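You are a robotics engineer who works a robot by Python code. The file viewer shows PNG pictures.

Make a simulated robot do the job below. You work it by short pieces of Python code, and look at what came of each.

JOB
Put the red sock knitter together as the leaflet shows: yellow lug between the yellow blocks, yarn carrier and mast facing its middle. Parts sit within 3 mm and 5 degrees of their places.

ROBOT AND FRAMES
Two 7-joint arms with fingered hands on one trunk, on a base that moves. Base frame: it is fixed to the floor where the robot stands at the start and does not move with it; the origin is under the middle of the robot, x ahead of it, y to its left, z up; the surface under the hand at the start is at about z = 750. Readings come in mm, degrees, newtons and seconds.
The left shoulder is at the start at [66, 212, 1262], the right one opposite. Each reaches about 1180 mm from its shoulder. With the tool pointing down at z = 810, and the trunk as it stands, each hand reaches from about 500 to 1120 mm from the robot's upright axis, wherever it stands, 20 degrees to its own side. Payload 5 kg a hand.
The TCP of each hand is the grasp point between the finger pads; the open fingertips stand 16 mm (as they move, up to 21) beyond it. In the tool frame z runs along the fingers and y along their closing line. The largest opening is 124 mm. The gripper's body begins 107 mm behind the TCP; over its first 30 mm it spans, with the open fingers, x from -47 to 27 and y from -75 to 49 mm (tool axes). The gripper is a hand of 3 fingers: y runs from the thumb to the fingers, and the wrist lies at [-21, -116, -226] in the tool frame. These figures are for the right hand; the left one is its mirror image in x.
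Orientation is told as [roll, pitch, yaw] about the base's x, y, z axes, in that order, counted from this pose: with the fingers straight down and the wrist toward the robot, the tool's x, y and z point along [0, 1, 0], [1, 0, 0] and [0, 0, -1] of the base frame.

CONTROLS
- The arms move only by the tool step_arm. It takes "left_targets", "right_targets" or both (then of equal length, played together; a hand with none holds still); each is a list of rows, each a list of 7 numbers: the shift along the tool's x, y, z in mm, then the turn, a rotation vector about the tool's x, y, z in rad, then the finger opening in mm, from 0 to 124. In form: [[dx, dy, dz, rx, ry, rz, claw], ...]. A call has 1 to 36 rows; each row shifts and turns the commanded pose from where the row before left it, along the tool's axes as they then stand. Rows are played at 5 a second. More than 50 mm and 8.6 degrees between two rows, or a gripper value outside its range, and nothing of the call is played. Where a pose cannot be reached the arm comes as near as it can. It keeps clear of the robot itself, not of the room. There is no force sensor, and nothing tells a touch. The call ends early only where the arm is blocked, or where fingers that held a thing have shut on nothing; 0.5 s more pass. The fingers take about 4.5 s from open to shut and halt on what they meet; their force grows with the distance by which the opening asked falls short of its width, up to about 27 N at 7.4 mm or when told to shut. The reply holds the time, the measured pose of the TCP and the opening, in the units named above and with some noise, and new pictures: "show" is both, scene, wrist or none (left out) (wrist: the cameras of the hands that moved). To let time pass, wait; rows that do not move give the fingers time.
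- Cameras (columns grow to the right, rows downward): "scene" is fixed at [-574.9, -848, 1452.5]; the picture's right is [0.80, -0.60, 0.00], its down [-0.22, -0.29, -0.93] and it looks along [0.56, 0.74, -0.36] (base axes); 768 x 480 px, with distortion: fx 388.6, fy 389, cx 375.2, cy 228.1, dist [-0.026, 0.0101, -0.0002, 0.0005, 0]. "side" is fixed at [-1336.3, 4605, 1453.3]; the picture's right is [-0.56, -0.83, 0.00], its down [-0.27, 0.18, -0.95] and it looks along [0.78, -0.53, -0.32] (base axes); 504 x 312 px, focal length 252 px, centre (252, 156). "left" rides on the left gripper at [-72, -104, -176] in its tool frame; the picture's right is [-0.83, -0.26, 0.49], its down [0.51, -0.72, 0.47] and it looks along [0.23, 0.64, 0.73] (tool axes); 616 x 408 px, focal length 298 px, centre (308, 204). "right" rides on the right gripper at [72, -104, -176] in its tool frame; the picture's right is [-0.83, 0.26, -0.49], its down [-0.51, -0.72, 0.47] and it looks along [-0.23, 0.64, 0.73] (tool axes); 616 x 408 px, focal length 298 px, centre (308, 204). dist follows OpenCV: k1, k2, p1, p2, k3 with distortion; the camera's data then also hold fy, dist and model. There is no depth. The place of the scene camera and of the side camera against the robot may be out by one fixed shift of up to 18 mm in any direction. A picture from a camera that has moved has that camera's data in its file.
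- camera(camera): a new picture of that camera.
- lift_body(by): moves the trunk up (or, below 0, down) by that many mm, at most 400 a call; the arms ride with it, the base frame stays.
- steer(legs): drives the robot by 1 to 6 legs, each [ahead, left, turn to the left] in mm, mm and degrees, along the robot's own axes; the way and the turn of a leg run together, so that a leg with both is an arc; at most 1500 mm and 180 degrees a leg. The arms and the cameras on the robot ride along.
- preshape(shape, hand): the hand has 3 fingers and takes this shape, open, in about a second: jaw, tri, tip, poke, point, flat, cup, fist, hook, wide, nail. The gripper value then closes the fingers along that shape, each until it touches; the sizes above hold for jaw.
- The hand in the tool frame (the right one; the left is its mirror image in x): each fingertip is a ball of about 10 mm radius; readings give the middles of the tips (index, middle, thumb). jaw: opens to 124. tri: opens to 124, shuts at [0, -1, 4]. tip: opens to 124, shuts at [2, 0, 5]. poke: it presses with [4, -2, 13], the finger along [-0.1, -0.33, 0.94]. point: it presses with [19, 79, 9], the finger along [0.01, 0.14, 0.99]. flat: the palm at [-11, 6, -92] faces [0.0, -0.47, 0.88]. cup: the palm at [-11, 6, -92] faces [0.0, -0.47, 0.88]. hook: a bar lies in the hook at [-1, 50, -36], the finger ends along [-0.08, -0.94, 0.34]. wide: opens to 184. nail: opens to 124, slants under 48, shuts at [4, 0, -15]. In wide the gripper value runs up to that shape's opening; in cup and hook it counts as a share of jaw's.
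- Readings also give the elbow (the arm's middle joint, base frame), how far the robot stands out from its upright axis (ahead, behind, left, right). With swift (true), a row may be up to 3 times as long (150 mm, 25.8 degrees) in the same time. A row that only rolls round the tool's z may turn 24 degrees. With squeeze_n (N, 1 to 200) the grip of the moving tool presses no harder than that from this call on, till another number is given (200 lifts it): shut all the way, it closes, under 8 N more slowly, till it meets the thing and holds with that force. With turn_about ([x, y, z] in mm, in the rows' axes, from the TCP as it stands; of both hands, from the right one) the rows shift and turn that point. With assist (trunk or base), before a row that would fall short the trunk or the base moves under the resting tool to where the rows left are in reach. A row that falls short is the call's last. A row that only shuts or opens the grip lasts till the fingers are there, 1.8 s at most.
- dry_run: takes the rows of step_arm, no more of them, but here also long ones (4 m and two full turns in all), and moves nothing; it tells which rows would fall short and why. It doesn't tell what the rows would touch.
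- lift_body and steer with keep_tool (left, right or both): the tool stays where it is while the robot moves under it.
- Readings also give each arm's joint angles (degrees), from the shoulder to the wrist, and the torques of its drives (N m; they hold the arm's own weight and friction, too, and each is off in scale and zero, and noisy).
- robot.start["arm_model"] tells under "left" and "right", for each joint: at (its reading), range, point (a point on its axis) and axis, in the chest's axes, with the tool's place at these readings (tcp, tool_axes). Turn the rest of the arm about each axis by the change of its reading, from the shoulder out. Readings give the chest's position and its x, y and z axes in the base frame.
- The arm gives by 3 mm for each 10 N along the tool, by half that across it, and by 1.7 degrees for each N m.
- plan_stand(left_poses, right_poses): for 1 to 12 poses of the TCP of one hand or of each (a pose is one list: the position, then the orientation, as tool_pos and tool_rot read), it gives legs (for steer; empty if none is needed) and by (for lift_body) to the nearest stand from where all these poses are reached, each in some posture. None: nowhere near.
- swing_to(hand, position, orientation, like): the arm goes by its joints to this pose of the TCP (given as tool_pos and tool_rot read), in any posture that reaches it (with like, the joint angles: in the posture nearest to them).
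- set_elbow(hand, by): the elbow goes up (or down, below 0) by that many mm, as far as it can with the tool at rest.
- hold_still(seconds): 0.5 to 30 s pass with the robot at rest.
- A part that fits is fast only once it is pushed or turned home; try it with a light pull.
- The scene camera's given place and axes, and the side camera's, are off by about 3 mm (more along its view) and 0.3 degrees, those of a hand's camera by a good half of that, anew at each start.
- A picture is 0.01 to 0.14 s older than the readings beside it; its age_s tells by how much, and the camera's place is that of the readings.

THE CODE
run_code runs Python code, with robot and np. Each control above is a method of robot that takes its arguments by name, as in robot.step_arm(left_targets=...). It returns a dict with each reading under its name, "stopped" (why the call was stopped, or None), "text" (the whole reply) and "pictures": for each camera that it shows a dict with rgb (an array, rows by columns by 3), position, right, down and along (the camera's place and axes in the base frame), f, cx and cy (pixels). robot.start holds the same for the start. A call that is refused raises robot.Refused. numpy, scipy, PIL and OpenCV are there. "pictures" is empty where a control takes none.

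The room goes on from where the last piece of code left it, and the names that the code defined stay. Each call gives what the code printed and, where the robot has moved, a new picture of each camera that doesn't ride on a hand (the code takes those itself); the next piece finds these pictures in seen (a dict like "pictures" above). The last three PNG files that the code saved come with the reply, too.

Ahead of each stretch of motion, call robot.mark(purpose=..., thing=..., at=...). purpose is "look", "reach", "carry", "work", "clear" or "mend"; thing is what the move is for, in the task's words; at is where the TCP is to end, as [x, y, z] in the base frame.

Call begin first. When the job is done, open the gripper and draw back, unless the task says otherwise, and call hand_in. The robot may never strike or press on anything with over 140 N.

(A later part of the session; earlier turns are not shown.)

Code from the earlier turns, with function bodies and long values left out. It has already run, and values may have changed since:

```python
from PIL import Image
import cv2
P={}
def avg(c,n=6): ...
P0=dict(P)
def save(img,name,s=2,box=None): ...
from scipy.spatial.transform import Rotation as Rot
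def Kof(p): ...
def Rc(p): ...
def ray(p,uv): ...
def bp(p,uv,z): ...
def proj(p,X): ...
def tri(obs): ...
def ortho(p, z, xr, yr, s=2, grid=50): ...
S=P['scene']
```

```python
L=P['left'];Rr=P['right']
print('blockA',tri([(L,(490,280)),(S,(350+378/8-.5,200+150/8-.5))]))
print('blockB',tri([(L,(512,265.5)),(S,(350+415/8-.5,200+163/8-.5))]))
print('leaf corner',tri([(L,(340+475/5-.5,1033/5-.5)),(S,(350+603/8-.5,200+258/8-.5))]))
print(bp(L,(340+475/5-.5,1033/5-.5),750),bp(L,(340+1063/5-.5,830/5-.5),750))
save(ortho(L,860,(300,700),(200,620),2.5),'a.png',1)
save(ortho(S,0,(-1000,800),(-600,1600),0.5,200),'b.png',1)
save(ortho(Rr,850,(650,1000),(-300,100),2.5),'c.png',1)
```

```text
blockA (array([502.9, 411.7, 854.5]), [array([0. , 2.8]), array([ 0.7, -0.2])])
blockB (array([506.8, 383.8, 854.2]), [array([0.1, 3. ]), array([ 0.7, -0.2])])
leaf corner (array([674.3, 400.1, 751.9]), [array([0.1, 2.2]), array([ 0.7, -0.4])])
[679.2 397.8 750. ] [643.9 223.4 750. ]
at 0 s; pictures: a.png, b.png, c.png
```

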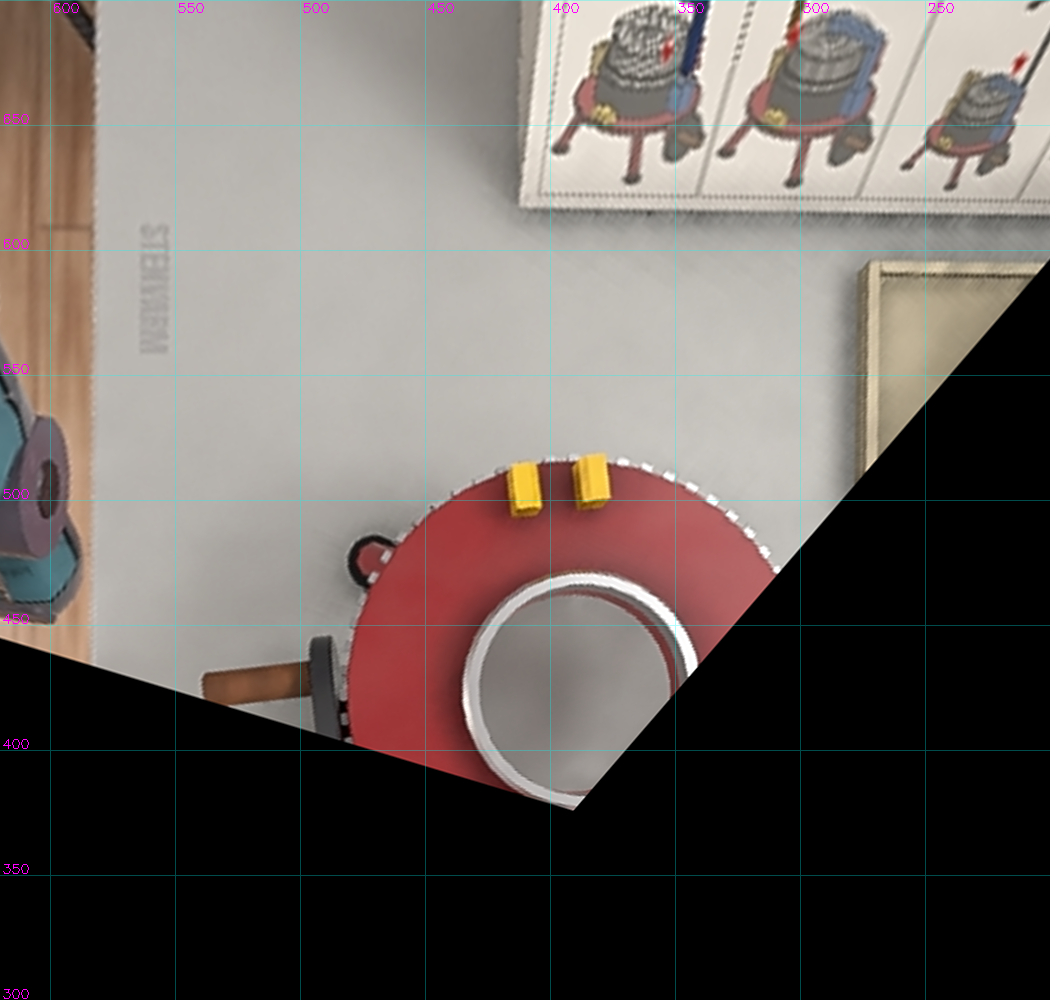

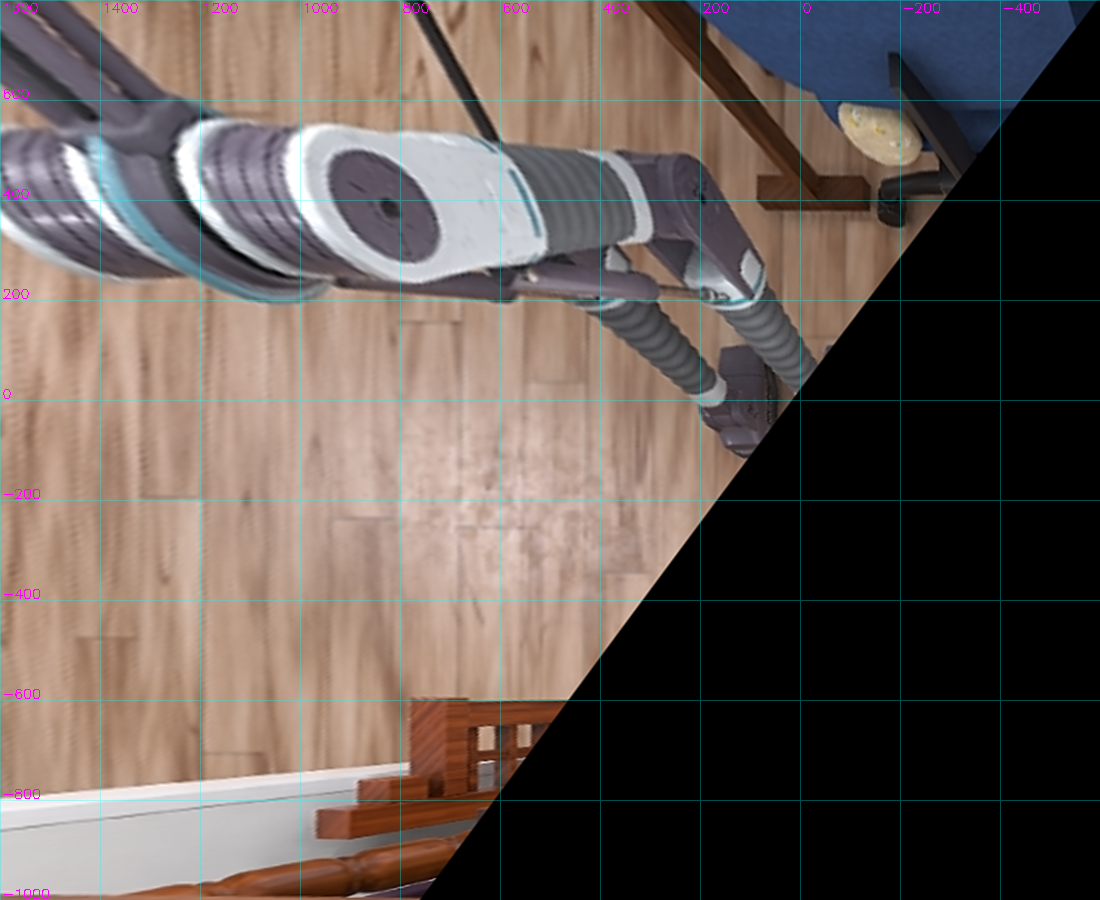

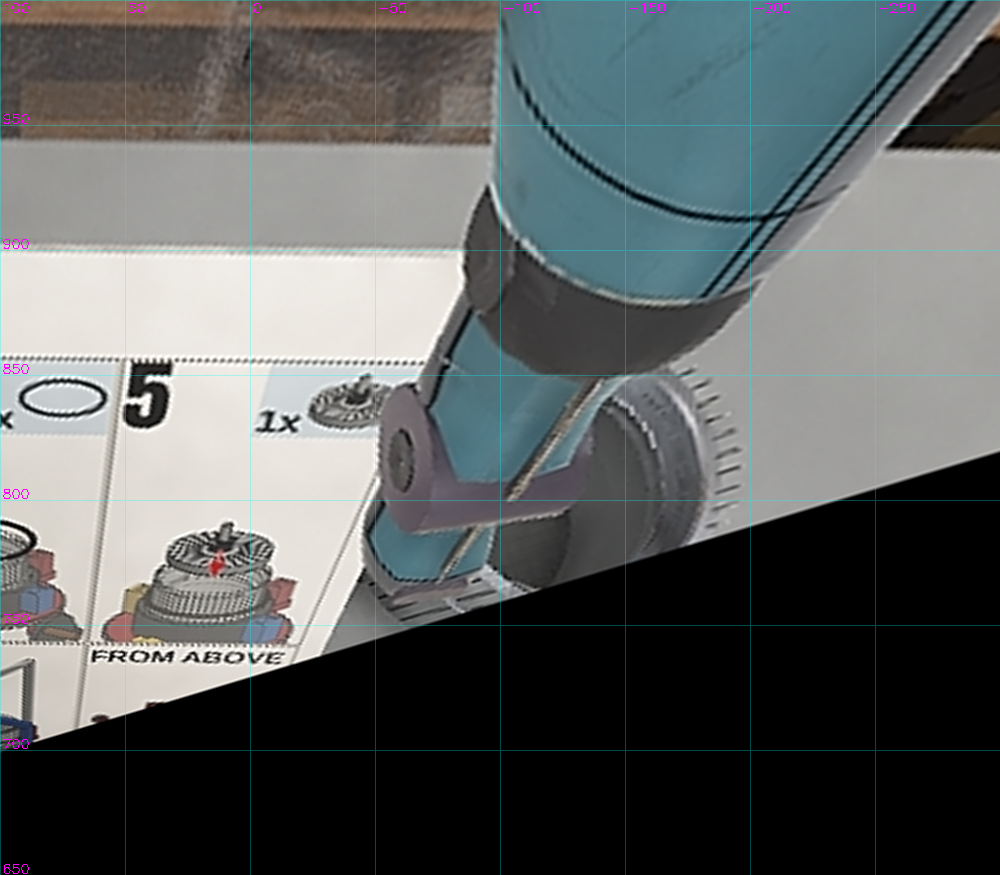

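```python
from scipy.optimize import least_squares
from scipy.spatial.transform import Slerp
R0=np.array([[0,1,0],[1,0,0],[0,0,-1.]]).T
def RM(rpy): return Rot.from_euler('xyz',rpy,degrees=True).as_matrix()@R0
def RPY(R): return Rot.from_matrix(R@R0.T).as_euler('xyz',degrees=True)
AM=robot.start['arm_model']
def fk(h,q):
    m=AM[h]; T=np.eye(4); pts=[]
    for i in range(7):
        a=np.array(m['axis'][i],float);a/=np.linalg.norm(a);p=np.array(m['point'][i],float)
        pts.append(T[:3,:3]@p+T[:3,3])
        Rr_=Rot.from_rotvec(a*np.radians(q[i]-m['at'][i])).as_matrix()
        Ti=np.eye(4);Ti[:3,:3]=Rr_;Ti[:3,3]=p-Rr_@p
        T=T@Ti
    return T[:3,:3]@np.array(m['tcp'])+T[:3,3], T[:3,:3]@np.array(m['tool_axes']).T, np.array(pts)
CH=np.array(robot.start['chest axes']).T; CP=np.array(robot.start['chest position'])-np.array([-1.9,0.1,0])
def chest(st,dz=0):
    Rz=Rot.from_euler('z',st[2],degrees=True).as_matrix()
    return Rz@CP+np.array([st[0],st[1],dz]),Rz@CH
def ik(h,pos,R,st,q0=None,dz=0):
    cp,cr=chest(st,dz); rg=np.array(AM[h]['range']); mid=rg.mean(1); half=(rg[:,1]-rg[:,0])/2
    pl=cr.T@(np.array(pos)-cp); Rl=cr.T@R
    def f(q):
        p,Rq,_=fk(h,q)
        return np.r_[(p-pl),Rot.from_matrix(Rq@Rl.T).as_rotvec()*300,((q-mid)/half)**3*3]
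    s=least_squares(f,np.clip(q0 if q0 is not None else AM[h]['at'],rg[:,0]+1,rg[:,1]-1),bounds=(rg[:,0],rg[:,1]),max_nfev=60)
    p,Rq,pts=fk(h,s.x)
    return s.x,np.linalg.norm(s.fun[:6]),np.min(half-abs(s.x-mid)),cp+cr@pts[3]
tests=[('right',(805,-125,820),(0,0,0)),('right',(424,387,920),(0,0,40)),('right',(424,387,1020),(0,0,70)),('right',(530,120,790),(0,0,-35)),('right',(635,-425,760),(0,0,0)),('right',(400,-15,800),(0,0,20)),('right',(340,-255,870),(0,0,90)),('right',(480,390,980),(0,0,7)),('left',(250,250,770),(0,0,-60)),('left',(320,0,775),(0,0,0)),('left',(320,380,1000),(-90,0,7))]
for st in [(-150,50,0),(-200,100,0),(-230,50,0)]:
    print(st)
    for h,p,o in tests:
        q,e,mg,el=ik(h,p,RM(o),st); print(' ',h,p,o,q.round(),round(e,1),round(mg),el.round())
print(robot.plan_stand(right_poses=[list(p)+list(o) for h,p,o in tests if h=='right'])['text'])
# leaflet top edge
dl=ray(L,(346,43))[0]; o=L['position']
for x in [780,800,820,840]:
    print(o+dl*(x-o[0])/dl[0], 1251.5-(x-710.3)*401.5/(900-710.3))
```

```text
(-150, 50, 0)
  right (805, -125, 820) (0, 0, 0) [ 76.  22. -43.  69.  28. -67.  29.] 0.0 45 [ 285. -322.  996.]
  right (424, 387, 920) (0, 0, 40) [100.   2. -90. 101.  43. -74.  63.] 0.0 25 [ 382. -146. 1137.]
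  right (424, 387, 1020) (0, 0, 70) [107.   5. -83.  99.  67. -63.  26.] 0.0 28 [ 394. -169. 1194.]
  right (530, 120, 790) (0, 0, -35) [  47.   -5.  -38.   99.  -27. -106.   62.] 0.0 9 [120. -97. 831.]
  right (635, -425, 760) (0, 0, 0) [ 50.  50. -26.  87.  45. -57.  16.] 0.0 57 [  82. -520.  987.]
  right (400, -15, 800) (0, 0, 20) [ 61.  46. -64. 130.  23. -76.  54.] 0.0 14 [ 137. -485.  982.]
  right (340, -255, 870) (0, 0, 90) [ 47.  76. -36. 121. 103. -64. -60.] 0.0 23 [  -3. -620. 1142.]
  right (480, 390, 980) (0, 0, 7) [115.  -5. -96.  93.  52. -86.  94.] 0.0 18 [ 392.  -85. 1252.]
  left (250, 250, 770) (0, 0, -60) [ 13.  61. -20. 137.  55. -54. -14.] 0.1 7 [-101.  675. 1017.]
  left (320, 0, 775) (0, 0, 0) [ 21.   4. -40. 130. -23. -94.  33.] 0.0 14 [-88. 273. 781.]
  left (320, 380, 1000) (-90, 0, 7) [  2.  22.  35. 123. 112. -64.  24.] 0.0 21 [-224.  458.  847.]
(-200, 100, 0)
  right (805, -125, 820) (0, 0, 0) [ 80.  20. -40.  55.  31. -61.  20.] 0.0 43 [ 260. -255. 1024.]
  right (424, 387, 920) (0, 0, 40) [ 99.   8. -87. 101.  44. -71.  56.] 0.0 31 [ 329. -146. 1130.]
  right (424, 387, 1020) (0, 0, 70) [105.  10. -81.  98.  70. -63.  18.] 0.0 33 [ 339. -163. 1184.]
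  right (530, 120, 790) (0, 0, -35) [  52.    0.  -36.   96.  -19. -104.   63.] 0.0 11 [109. -94. 846.]
  right (635, -425, 760) (0, 0, 0) [ 53.  36.  -7.  73.  39. -63.  -5.] 0.0 52 [  82. -392.  935.]
  right (400, -15, 800) (0, 0, 20) [ 63.  51. -62. 125.  29. -68.  49.] 0.0 19 [  83. -462. 1013.]
  right (340, -255, 870) (0, 0, 90) [ 49.  73. -34. 111. 106. -71. -67.] 0.0 33 [ -38. -562. 1125.]
  right (480, 390, 980) (0, 0, 7) [113.   1. -95.  93.  51. -83.  89.] 0.0 24 [ 347.  -86. 1242.]
  left (250, 250, 770) (0, 0, -60) [ 30.  56. -34. 133.  52. -59.  -9.] 0.0 11 [-78. 696. 979.]
  left (320, 0, 775) (0, 0, 0) [ 36.   8. -50. 121. -15. -98.  46.] 0.0 17 [-15. 348. 797.]
  left (320, 380, 1000) (-90, 0, 7) [  7.  23.  26. 123. 105. -57.  27.] 0.0 21 [-236.  514.  839.]
(-230, 50, 0)
  right (805, -125, 820) (0, 0, 0) [ 88.  17. -54.  45.  38. -55.  25.] 0.0 40 [ 265. -271. 1070.]
  right (424, 387, 920) (0, 0, 40) [ 99.   2. -87.  91.  45. -69.  53.] 0.0 25 [ 301. -144. 1132.]
  right (424, 387, 1020) (0, 0, 70) [106.   4. -81.  88.  72. -62.  14.] 0.0 27 [ 313. -159. 1191.]
  right (530, 120, 790) (0, 0, -35) [ 95.  14. -93.  88.  36. -95. 111.] 0.2 20 [ 281. -244. 1093.]
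  right (635, -425, 760) (0, 0, 0) [ 59.  39. -21.  72.  41. -59.   5.] 0.0 56 [  77. -453.  964.]
  right (400, -15, 800) (0, 0, 20) [ 67.  43. -64. 120.  28. -71.  49.] 0.0 24 [  95. -467.  994.]
  right (340, -255, 870) (0, 0, 90) [ 63.  68. -47. 110. 103. -69. -61.] 0.0 34 [ -20. -596. 1116.]
  right (480, 390, 980) (0, 0, 7) [111.  -5. -92.  82.  50. -82.  84.] 0.0 18 [ 311.  -84. 1228.]
  left (250, 250, 770) (0, 0, -60) [ 31.  61. -32. 128.  61. -54. -15.] 0.0 16 [-106.  671. 1016.]
  left (320, 0, 775) (0, 0, 0) [ 77.  29. -87. 122.  16. -94.  88.] 0.0 21 [181. 464. 992.]
  left (320, 380, 1000) (-90, 0, 7) [ 12.  25.  29. 116. 107. -62.  26.] 0.0 28 [-227.  477.  837.]
legs: []
by: 0.0
[ 780.   403.5 1039.3] 1103.9799683711121
[ 800.   400.6 1028.5] 1061.6499736425935
[ 820.   397.6 1017.7] 1019.3199789140748
[ 840.   394.6 1006.9] 976.9899841855561
at 0 s; pictures: scene, side
```

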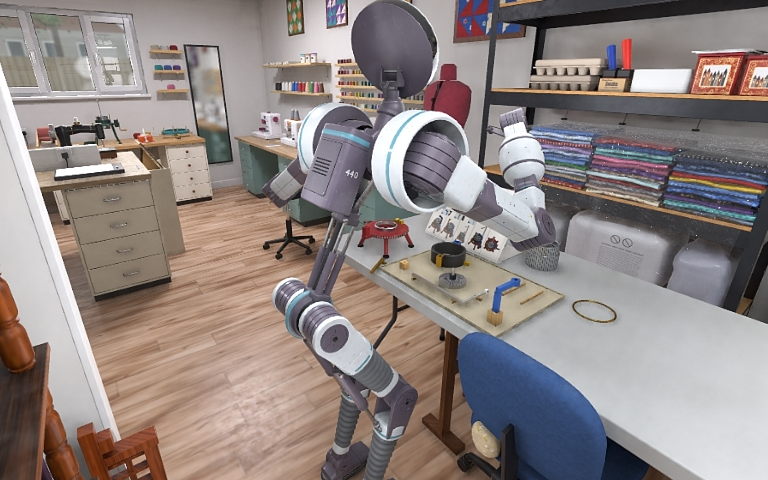

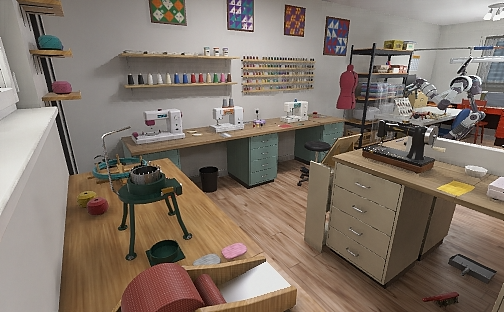

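```python
LOG=[]
def show(r,hs=('left','right')):
    global cur
    cur=r; LOG.append({k:v for k,v in r.items() if k!='pictures'})
    print('t',r['t'],'stopped',r['stopped'],'base',r['robot x, y, heading'],'chest',r['chest position'])
    for h in hs: print(h,r[h+'_tool_pos'],r[h+'_tool_rot'],'w',r[h+'_width'],'q',r[h+'_joint angles'],'el',r[h+'_elbow'],'\n   tau',r[h+'_joint torques'],'tips',r[h+'_fingertips'])
robot.mark(purpose='reach',thing='needle cylinder (stand from which all parts and the knitter are in reach)',at=[614,104,1075])
r=robot.steer(legs=[[-200,80,0]]); show(r)
print(r['text'])
V={}
V['L0']=P0['left'];V['R0']=P0['right'];V['S0']=P0['scene']
V['L1']=avg('left');V['R1']=avg('right');V['S1']=avg('scene')
save(V['L1']['rgb'],'a.png',2);save(V['R1']['rgb'],'b.png',2)
```

```text
t 2.1 stopped None base [-204.4, 81.0, 0.0] chest [-158.4, 80.2, 1272.3]
left [302.1, 611.9, 1064.8] [0.0, -0.1, 0.0] w 123.7 q [15.3, 56.7, 39.0, 127.3, 64.8, -93.6, 13.4] el [-156.4, 700.4, 1017.2] 
   tau [11.14, 30.21, 12.03, 5.07, -0.22, 1.29, 0.01] tips [[-10.1, 71.6, 3.3], [15.7, 71.6, 5.0], [-0.4, -71.8, 2.6]]
right [608.8, 103.0, 1075.9] [0.1, -0.2, 0.0] w 123.8 q [80.6, 7.5, -35.4, 96.1, 17.3, -106.6, 37.6] el [268.1, -172.5, 1012.8] 
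   tau [39.38, 1.69, 10.51, 10.0, -0.02, 1.83, 0.61] tips [[9.3, 71.3, 4.0], [-15.9, 72.8, 5.9], [0.9, -71.9, 2.1]]
t: 2.1
left_tool_pos: [302.1, 611.9, 1064.8]
left_tool_rot: [0.0, -0.1, 0.0]
left_width: 123.7
left_shape: jaw
left_fingertips: [[-10.1, 71.6, 3.3], [15.7, 71.6, 5.0], [-0.4, -71.8, 2.6]]
left_joint angles: [15.3, 56.7, 39.0, 127.3, 64.8, -93.6, 13.4]
left_joint torques: [11.14, 30.21, 12.03, 5.07, -0.22, 1.29, 0.01]
left_elbow: [-156.4, 700.4, 1017.2]
right_tool_pos: [608.8, 103.0, 1075.9]
right_tool_rot: [0.1, -0.2, 0.0]
right_width: 123.8
right_shape: jaw
right_fingertips: [[9.3, 71.3, 4.0], [-15.9, 72.8, 5.9], [0.9, -71.9, 2.1]]
right_joint angles: [80.6, 7.5, -35.4, 96.1, 17.3, -106.6, 37.6]
right_joint torques: [39.38, 1.69, 10.51, 10.0, -0.02, 1.83, 0.61]
right_elbow: [268.1, -172.5, 1012.8]
trunk travel left (down, up): [-455.0, 108.0]
robot x, y, heading: [-204.4, 81.0, 0.0]
stands out: [909.0, 260.0, 711.0, 335.0]
chest position: [-158.4, 80.2, 1272.3]
chest axes: [[0.9056, 0.0002, -0.4242], [-0.0004, 1.0, -0.0004], [0.4242, 0.0005, 0.9056]]
at 2 s; pictures: scene, side, a.png, b.png
```

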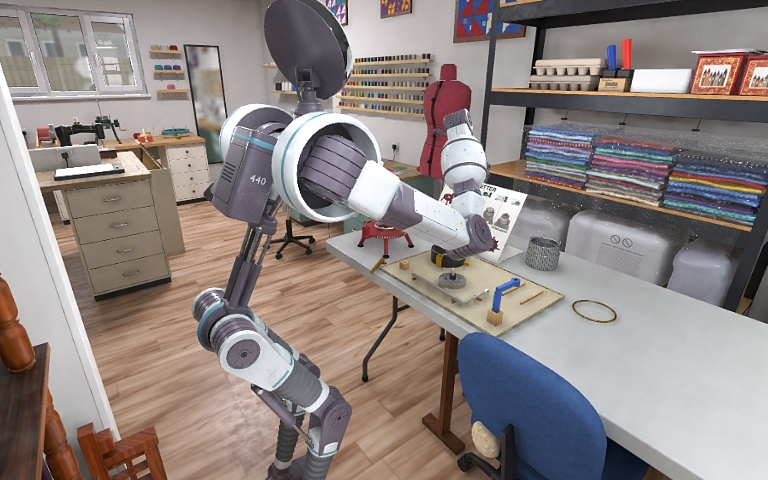

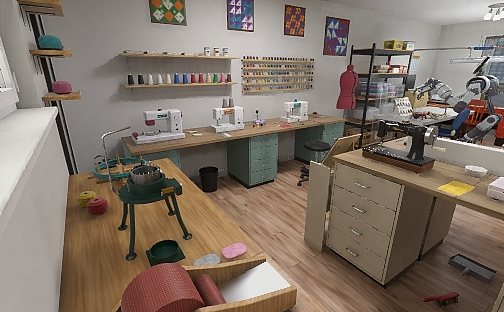

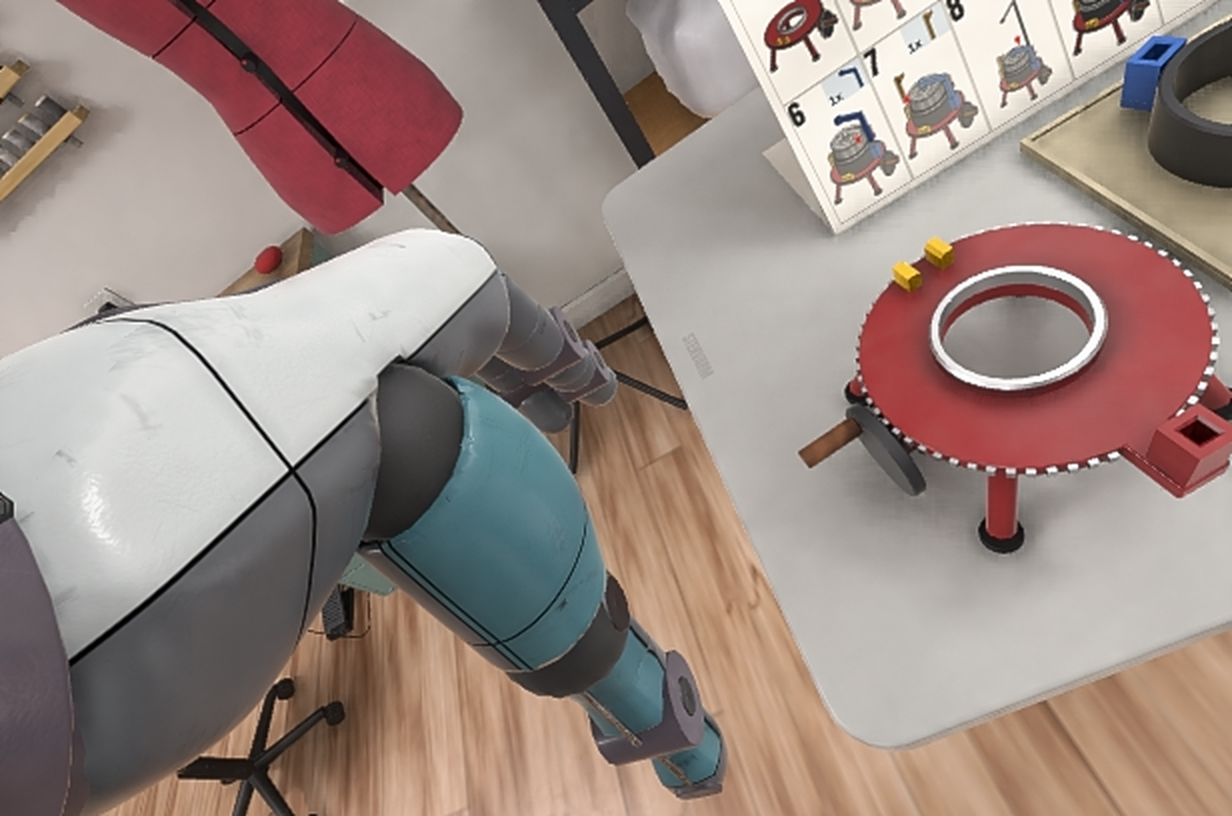

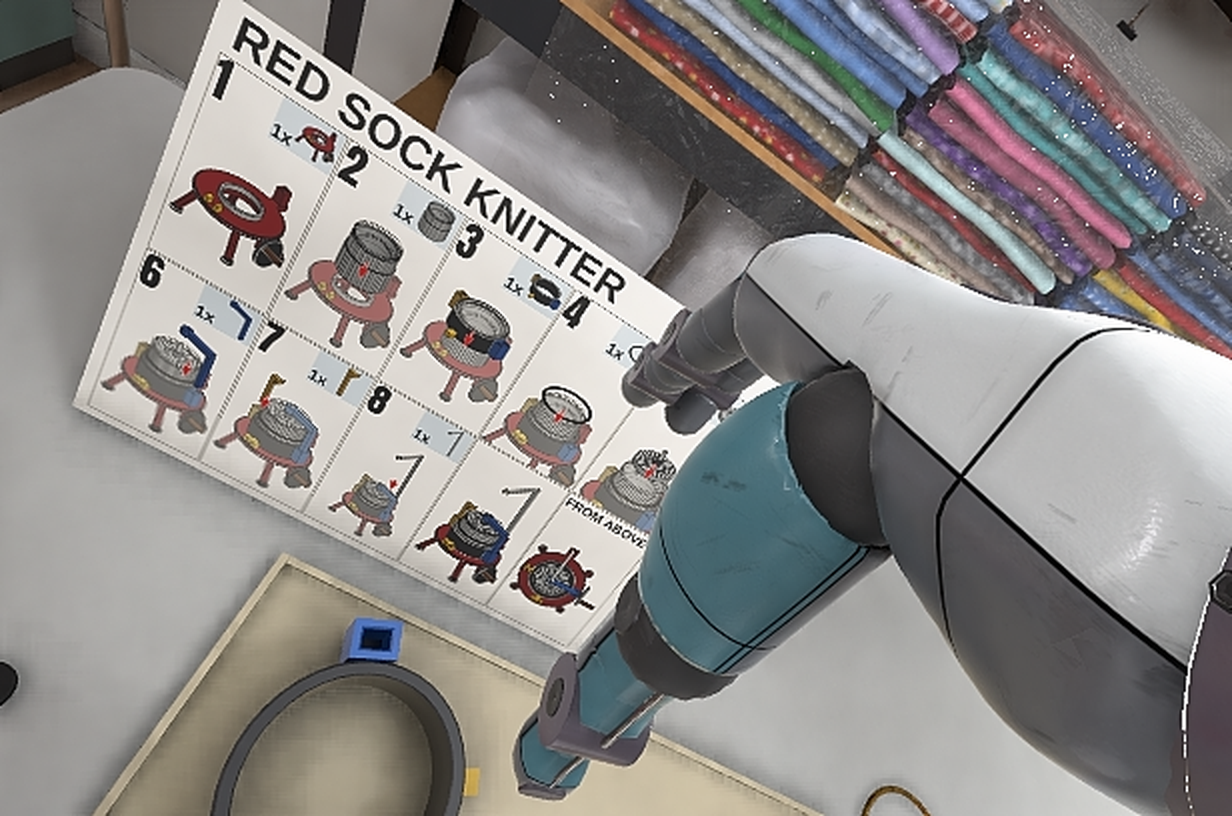

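```python
def planeview(p,o,u,v,W,H,s):
    a,b=np.meshgrid(np.arange(0,W,1/s),np.arange(0,H,1/s))
    X=np.array(o)+a[...,None]*np.array(u)+b[...,None]*np.array(v)
    c=(X.reshape(-1,3)-p['position'])@Rc(p).T
    x=c[:,0]/c[:,2];y=c[:,1]/c[:,2]
    k1,k2,p1,p2,k3=p.get('dist',np.zeros(5)); r2=x*x+y*y; f=1+k1*r2+k2*r2*r2
    uu=(x*f+2*p1*x*y+p2*(r2+2*x*x))*p['f']+p['cx']; vv=(y*f+p1*(r2+2*y*y)+2*p2*x*y)*p.get('fy',p['f'])+p['cy']
    return cv2.remap(p['rgb'],uu.reshape(a.shape).astype(np.float32),vv.reshape(a.shape).astype(np.float32),cv2.INTER_LANCZOS4)
tl,e=tri([(V['L0'],(346,43)),(V['R1'],(111,-3))]);print(tl,e)
bl,e=tri([(V['L0'],(434.5,206.1)),(V['R1'],(36,202)),(V['L1'],(417,117))]);print(bl,e)
v=bl-tl;H=np.linalg.norm(v);v/=H
save(planeview(V['R1'],tl,[-0.012,-1,0],v,425,H+5,3.6),'a.png',1)
def zoom(p,box,s,name=None,pts=(),lines=(),step=10):
    x0,y0,x1,y1=box
    im=np.array(Image.fromarray(p['rgb']).crop(box).resize(((x1-x0)*s,(y1-y0)*s),Image.BICUBIC))
    T=lambda uv:(np.array(uv,float)-[x0,y0]+0.5)*s-0.5
    for k,ln in enumerate(lines):
        col=[(0,255,0),(255,0,255),(0,255,255),(255,128,0)][k%4]
        uv=T(proj(p,ln)); cv2.polylines(im,[np.round(uv*16).astype(np.int32).reshape(-1,1,2)],False,col,1,cv2.LINE_AA,4)
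    for q in pts:
        uv=T(q if len(q)==2 else proj(p,q)); cv2.circle(im,tuple(int(a) for a in np.round(uv*16)),24,(0,255,0),-1,cv2.LINE_AA,4)
    if step:
        for u in range(int(np.ceil(x0/step))*step,x1,step):
            c=int(T((u,0))[0]); cv2.line(im,(c,0),(c,8),(255,255,0),1); cv2.putText(im,str(u),(c-12,20),0,0.4,(255,255,0),1)
        for u in range(int(np.ceil(y0/step))*step,y1,step):
            c=int(T((0,u))[1]); cv2.line(im,(0,c),(8,c),(255,255,0),1); cv2.putText(im,str(u),(10,c+4),0,0.4,(255,255,0),1)
    if name: Image.fromarray(im).save(name)
    return im
def Z(box,s): return lambda x,y:((x+.5)/s-.5+box[0],(y+.5)/s-.5+box[1])
zoom(V['L1'],(416,100,616,260),7,'b.png')
zoom(V['S1'],(505,225,580,280),16,'c.png')
```

```text
[ 823.4  396.6 1014.1] [array([0.8, 0.9]), array([ 0.2, -1.6])]
[676.7 399.6 753.7] [array([-0.6,  0.6]), array([ 0.3, -0.1]), array([ 0.5, -0.4])]
at 2 s; pictures: a.png, b.png, c.png
```

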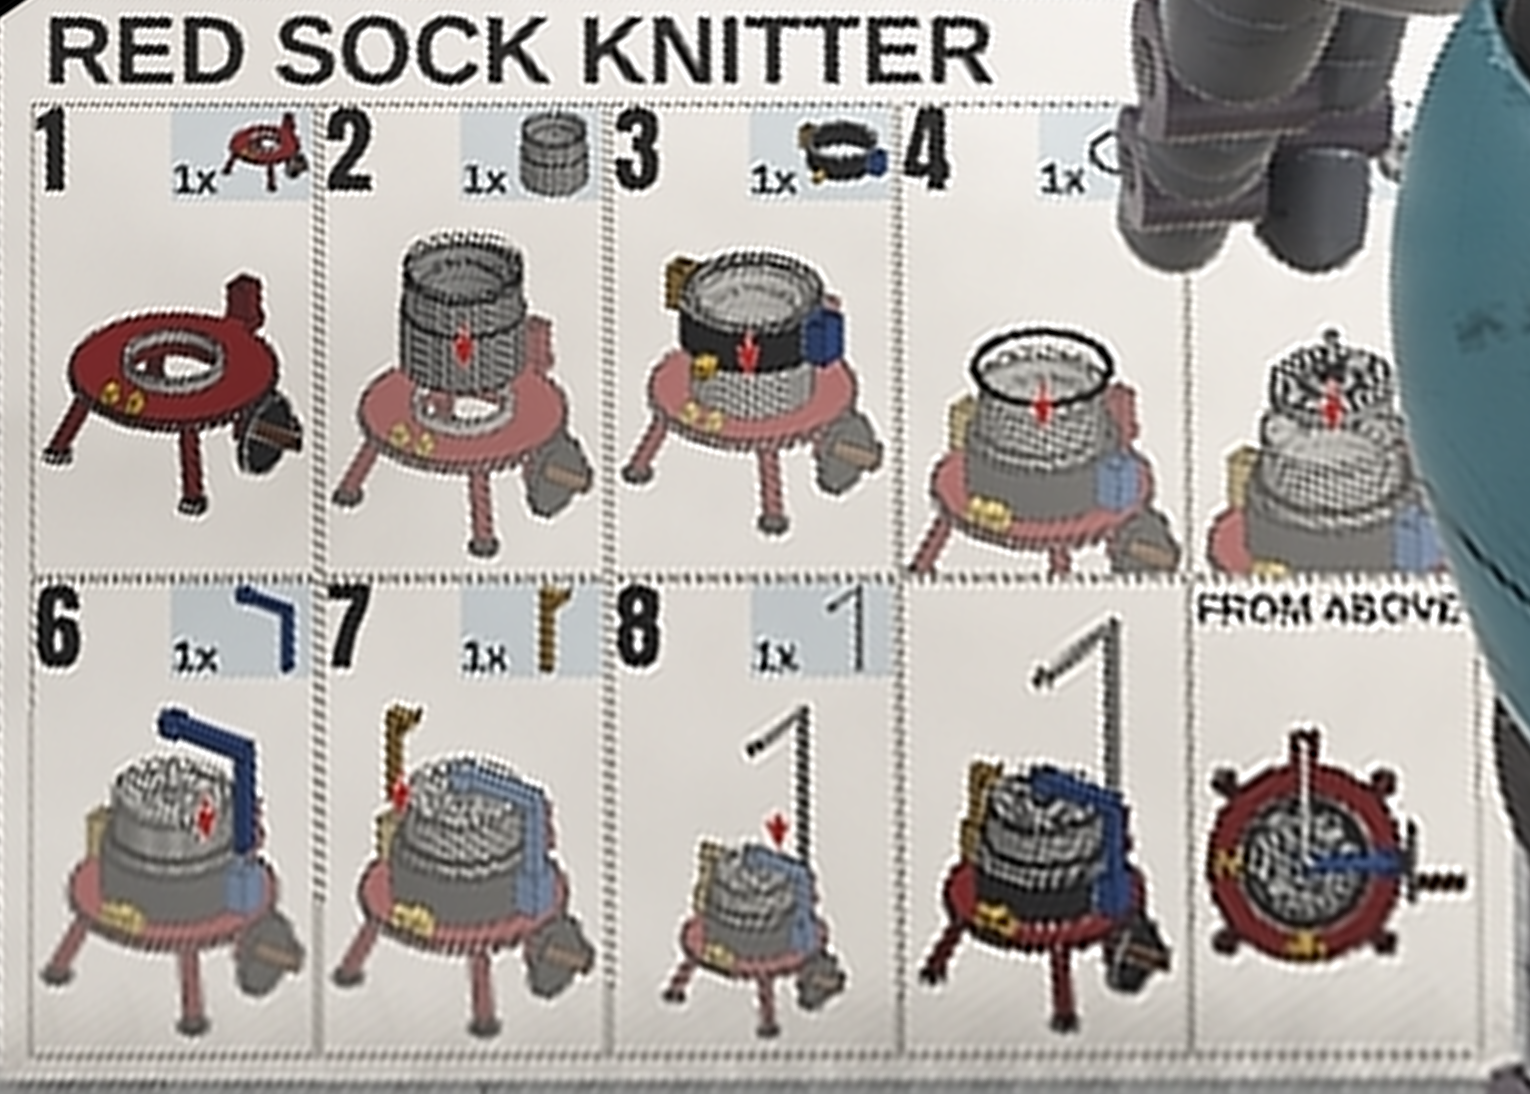

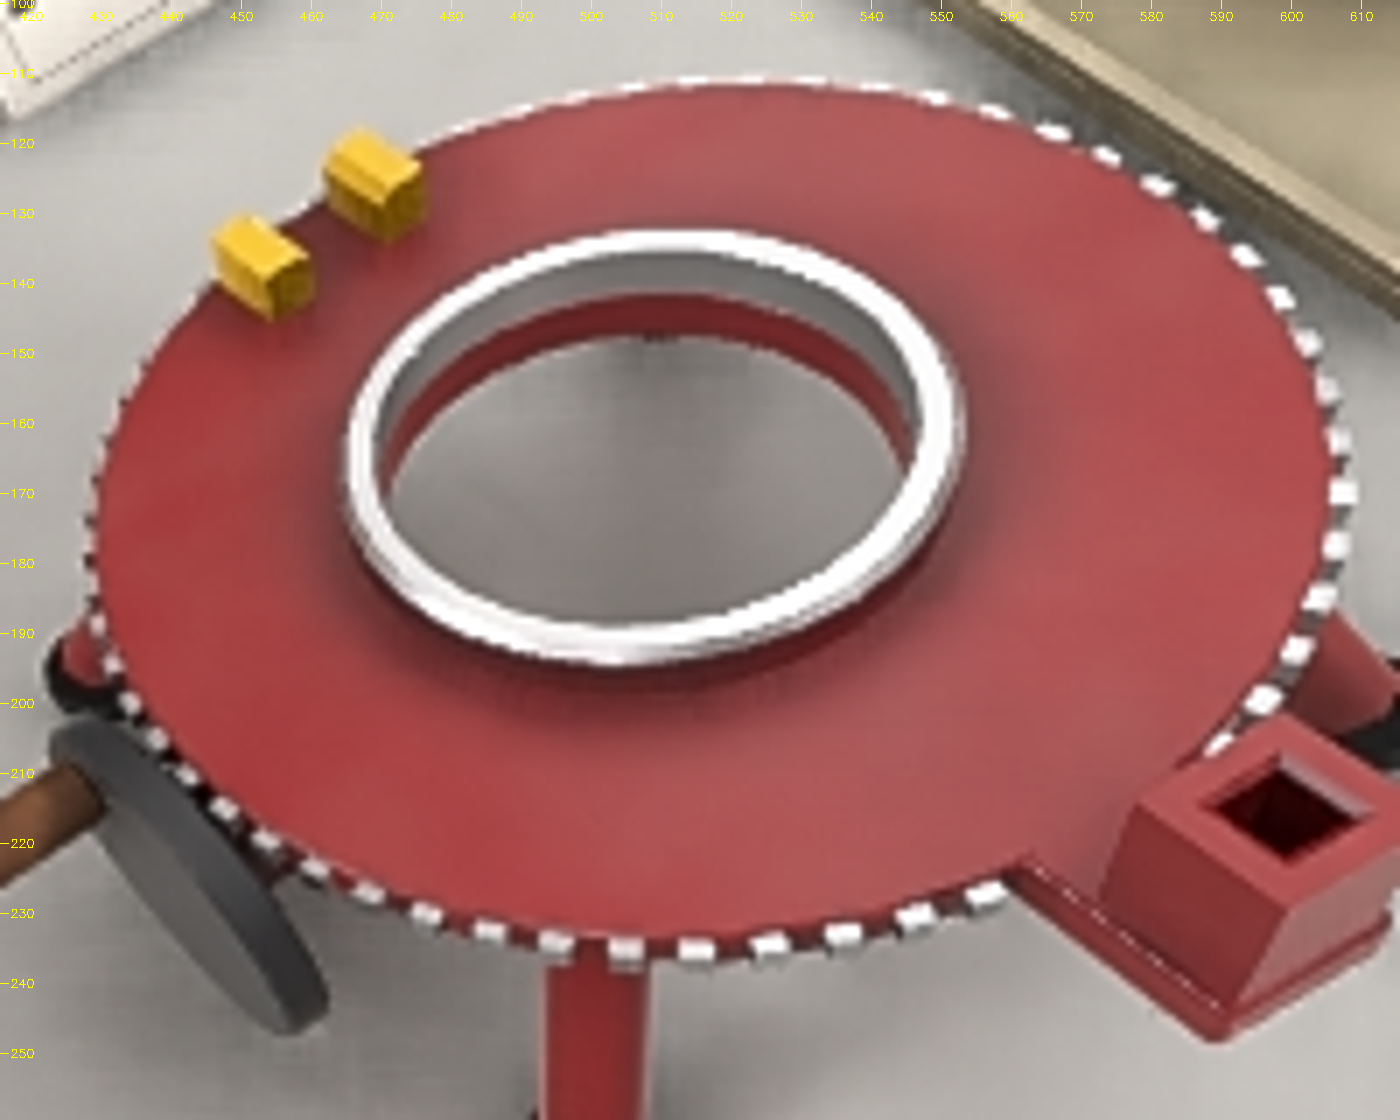

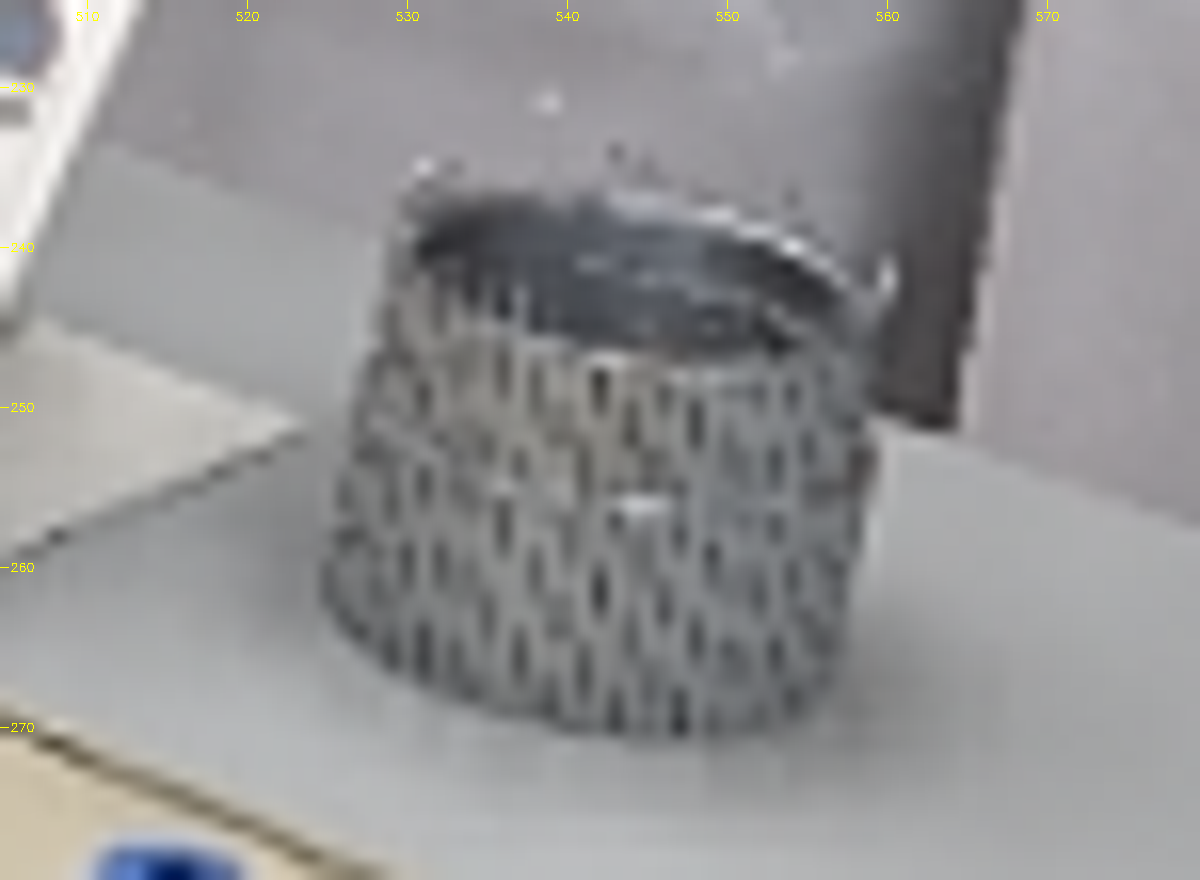

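```python
from scipy.ndimage import map_coordinates, gaussian_filter1d
def circ(c,r,a0=0,a1=360,n=90):
    a=np.radians(np.linspace(a0,a1,n)); return np.c_[c[0]+r*np.cos(a),c[1]+r*np.sin(a),np.full(n,c[2])]
GRAY=np.array([1,1,1])/3.
def edges(p,X,Xn,w=GRAY,pol=0,rng=3,minG=3):
    # X curve points, Xn points shifted to the 'outer' side; pol +1: brighter outside
    uv=proj(p,X).reshape(-1,2); un=proj(p,Xn).reshape(-1,2)
    t=np.gradient(uv,axis=0); t/=np.linalg.norm(t,axis=1)[:,None]+1e-9
    n=np.c_[-t[:,1],t[:,0]]; n*=np.sign(((un-uv)*n).sum(1))[:,None]
    s=np.arange(-rng-2,rng+2.01,0.125)
    pts=uv[:,None,:]+s[None,:,None]*n[:,None,:]
    im=p['rgb'].astype(float)
    if w is None:
        g=np.sqrt(sum(gaussian_filter1d(map_coordinates(im[...,k],[pts[...,1],pts[...,0]],order=1,mode='nearest'),5,axis=1,order=1)**2 for k in range(3)))*8
    else:
        g=gaussian_filter1d(map_coordinates(im@np.array(w,float),[pts[...,1],pts[...,0]],order=1,mode='nearest'),5,axis=1,order=1)*8
        g=abs(g) if pol==0 else g*pol
    g[:,abs(s)>rng]=-1e9
    k=g.argmax(1); H,W=im.shape[:2]
    ok=(g.max(1)>minG)&(abs(s[k])<rng-0.1)&(uv[:,0]>3)&(uv[:,0]<W-4)&(uv[:,1]>3)&(uv[:,1]<H-4)
    return uv+n*s[k][:,None],n,ok
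def fitm(x0,model,rngs=(4,2.5,1.5),prior=None,verbose=True):
    # model(x)-> list of (p,X,Xn,w,pol)
    x=np.array(x0,float)
    for rg in rngs:
        E=[edges(p,X,Xn,w,pol,rg) for p,X,Xn,w,pol in model(x)]
        def f(x):
            out=[(((proj(m[0],m[1]).reshape(-1,2)-e[0])*e[1]).sum(1))[e[2]] for m,e in zip(model(x),E)]
            if prior: out.append(prior(x))
            return np.concatenate(out)
        s=least_squares(f,x,loss='soft_l1',f_scale=0.3,x_scale='jac'); x=s.x
    if verbose:
        rs=[(((proj(m[0],m[1]).reshape(-1,2)-e[0])*e[1]).sum(1))[e[2]] for m,e in zip(model(x),E)]
        print('fit',np.round(x,2).tolist(),[(len(a),round(float(np.median(abs(a))),2) if len(a) else None) for a in rs])
    return x
def C(p,c,r,a0,a1,w,pol,n=60,down=False):
    X=circ(c,r,a0,a1,n); return (p,X,circ(c,r+1,a0,a1,n),w,pol)
RED=[1,-.5,-.5]
# collar top inner edge
def m(x): return [C(V[k],x[:3],x[3],0,360,GRAY,1,120) for k in ['L0','L1']]
xc=fitm([424,387,858,41],m)
def m(x): return [C(V['L0'],x[:3],x[3],-60,-12,RED,-1),C(V['L0'],x[:3],x[3],25,100,RED,-1),C(V['L1'],x[:3],x[3],25,170,RED,-1),C(V['L1'],x[:3],x[3],205,345,RED,-1)]
xp=fitm([xc[0],xc[1],xc[2]-12,97],m)
z=Z((416,100),7)
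for k,b in [('L0',(430,240,616,408)),('L1',(416,100,616,260))]:
    zoom(V[k],b,6,k+'.png',lines=[circ(xc[:3],xc[3]),circ(xp[:3],xp[3]),circ(xp[:3],48),circ(xp[:3],xc[3])])
```

```text
fit [424.67, 385.07, 851.42, 43.08] [(86, 0.24), (120, 0.13)]
fit [424.98, 384.92, 835.8, 97.86] [(58, 0.12), (60, 0.13), (59, 0.23), (60, 0.11)]
at 2 s; pictures: L0.png, L1.png
```

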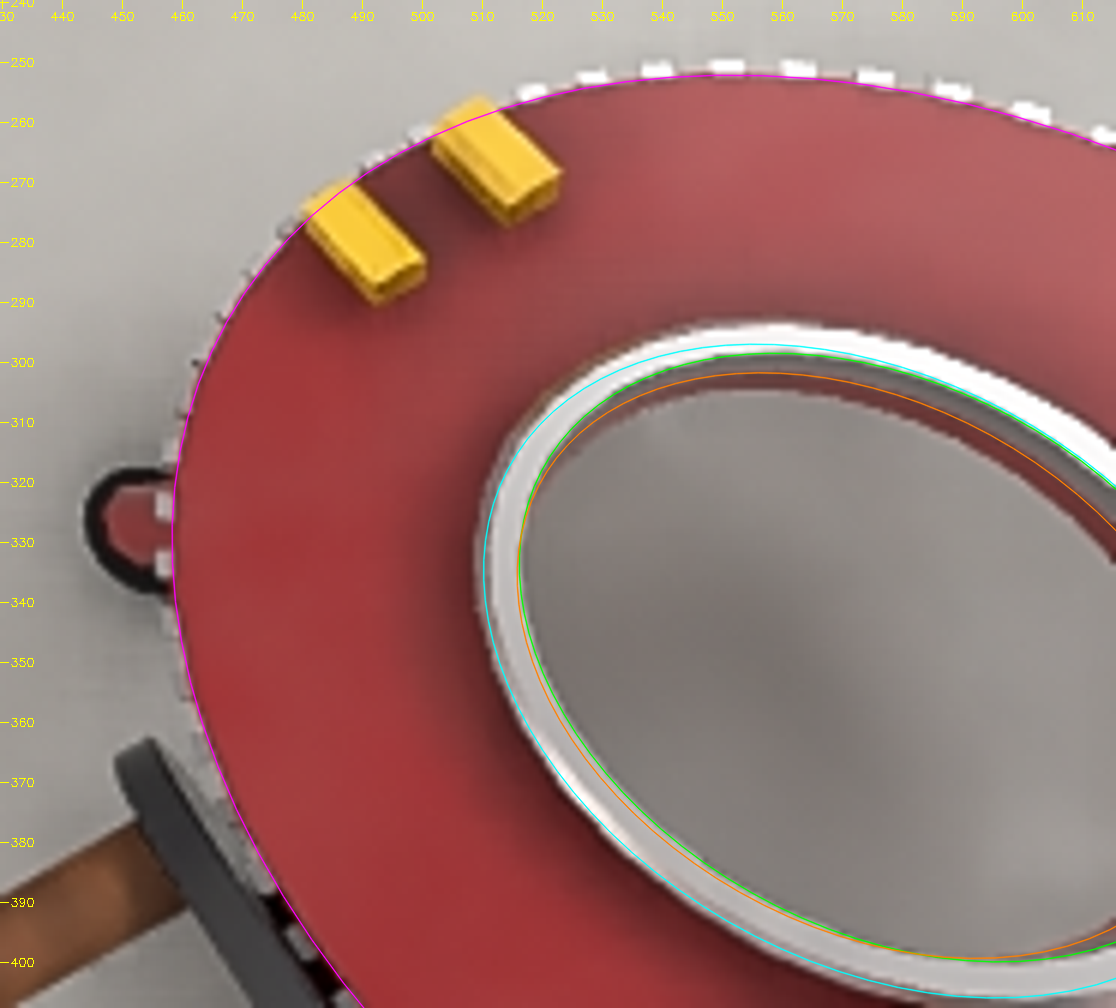

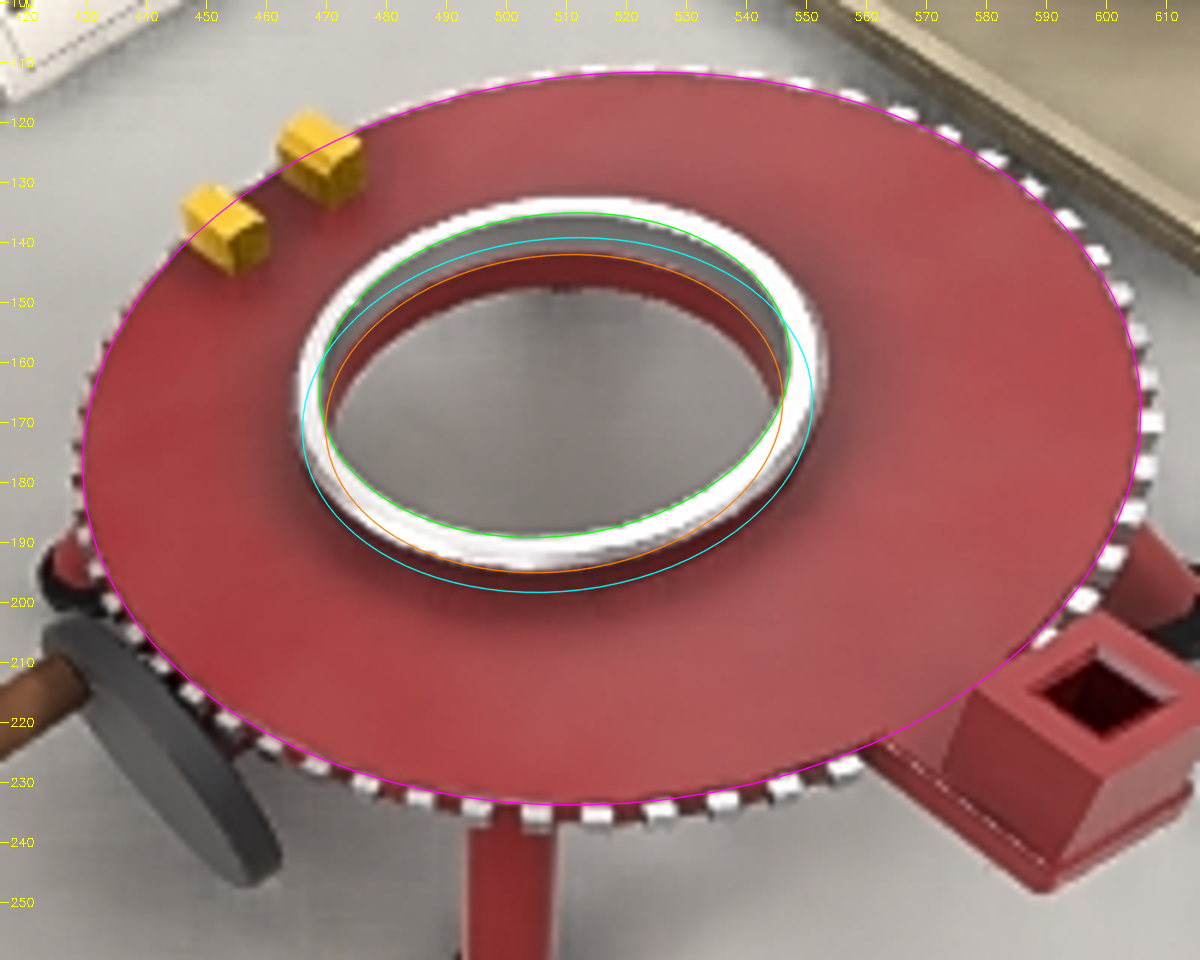

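```python
def meas(h,n=6):
    rs=[robot.camera(camera=h) for i in range(n)]
    if h+'_tool_pos' not in rs[0]: return np.array(cur[h+'_tool_pos']),RM(cur[h+'_tool_rot'])
    p=np.array([r[h+'_tool_pos'] for r in rs]); R=Rot.from_matrix([RM(r[h+'_tool_rot']) for r in rs]).mean().as_matrix()
    return p.mean(0),R
rr=[robot.camera(camera='right') for i in range(4)]
print([ (r.get('right_tool_pos'),r.get('right_tool_rot'),r['pictures']['right']['position']) for r in rr], rr[0].keys())
CMD={h:list(meas(h))+[124.] for h in ['left','right']}
def plan(h,wps,v=45,w=7.5,blend=40,ease=True,start=None,n=None):
    # wps: list of (pos,R or None,width or None); returns list of (pos,R,width)
    p0,R_,w0=start or CMD[h]; Ps=[np.array(p0,float)];Rs=[R_];Ws=[w0]
    for p,R,wd in wps:
        Ps.append(np.array(p,float) if p is not None else Ps[-1]); Rs.append(Rs[-1] if R is None else (RM(R) if np.ndim(R)==1 else R)); Ws.append(Ws[-1] if wd is None else wd)
    d=[max(np.linalg.norm(Ps[i+1]-Ps[i])/v,np.degrees(Rot.from_matrix(Rs[i].T@Rs[i+1]).magnitude())/w,1e-3) for i in range(len(Ps)-1)]
    T=np.r_[0,np.cumsum(d)]; N=600; t=np.linspace(0,T[-1],N)
    Pp=np.array([np.interp(t,T,[p[k] for p in Ps]) for k in range(3)]).T
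    Q=Slerp(T,Rot.from_matrix(Rs))(np.clip(t,0,T[-1])).as_quat()
    for i in range(1,N):
        if Q[i]@Q[i-1]<0: Q[i]*=-1
    if blend and len(Ps)>2:
        sg=min(blend/v/2/T[-1]*N,N/8)
        def sm(A):
            B=np.r_[2*A[0]-A[:0:-1],A,2*A[-1]-A[-2::-1]]; return gaussian_filter1d(B,sg,axis=0)[N-1:2*N-1]
        Pp=sm(Pp);Q=sm(Q)
    if n is None: n=int(np.ceil(T[-1]+(2 if ease and T[-1]>1.5 else 0)))
    sp=np.ones(n)
    if ease and n>=4: sp[[0,-1]]=1/3; sp[[1,-2]]=2/3
    u=np.cumsum(sp)/sp.sum()*T[-1]
    out=[]
    for a in u:
        q=np.array([np.interp(a,t,Q[:,k]) for k in range(4)])
        out.append((np.array([np.interp(a,t,Pp[:,k]) for k in range(3)]),Rot.from_quat(q).as_matrix(),float(np.interp(a,T,Ws))))
    return out
def rows(h,poses,start=None):
    p,R,_=start or CMD[h]; out=[]
    for q,Rq,wd in poses:
        out.append([float(a) for a in np.r_[R.T@(q-p),Rot.from_matrix(R.T@Rq).as_rotvec(),wd]]); p,R=q,Rq
    return out
def dry(h,poses):
    r=robot.dry_run(**{h+'_targets':rows(h,poses)}); print('dry',len(poses),r['text']); return r
def play(h,poses,**kw):
    for i in range(0,len(poses),36):
        ch=poses[i:i+36]
        r=robot.step_arm(**{h+'_targets':rows(h,ch)},**kw); CMD[h]=list(ch[-1])
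        if r['stopped']: print('STOPPED',r['text']); break
    show(r,[h]); print('   err',np.array(r[h+'_tool_pos'])-CMD[h][0],np.degrees(Rot.from_matrix(RM(r[h+'_tool_rot'])@CMD[h][1].T).as_rotvec()))
    return r
def go(h,wps,v=45,w=7.5,blend=40,ease=True,n=None,**kw): return play(h,plan(h,wps,v,w,blend,ease,n=n),**kw)
robot.mark(purpose='reach',thing='needle cylinder',at=[800,-125,825])
r=robot.preshape(shape='wide',hand='right'); show(r,['right']); CMD['right'][2]=184.
ps=plan('right',[((670,-110,1040),(0,0,0),175),((790,-128,935),(0,0,0),160)])
dry('right',ps)
```

```text
[(None, None, array([ 503.8,  176. , 1252.7])), (None, None, array([ 503.8,  176. , 1252.7])), (None, None, array([ 503.8,  176. , 1252.7])), (None, None, array([ 503.8,  176. , 1252.7]))] dict_keys(['stopped', 'text', 'taken', 'pictures'])
t 3.0 stopped None base [-204.5, 81.1, 0.0] chest [-156.6, 79.3, 1270.7]
right [609.1, 103.3, 1074.7] [0.1, -0.1, 0.0] w 182.8 q [80.6, 7.5, -35.4, 96.1, 17.3, -106.6, 37.6] el [268.1, -172.5, 1012.8] 
   tau [39.94, 0.6, 8.6, 9.48, -0.01, 1.64, 0.73] tips [[10.0, 100.3, -17.6], [-16.2, 99.0, -15.9], [0.0, -102.9, -18.2]]
dry 11 every row is in reach
right fingertips at the last pose, as now bent (base frame): [[891.0, -119.0, 952.0], [891.0, -144.0, 950.0], [688.0, -128.0, 953.0]]
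at 3 s; pictures: scene, side
```

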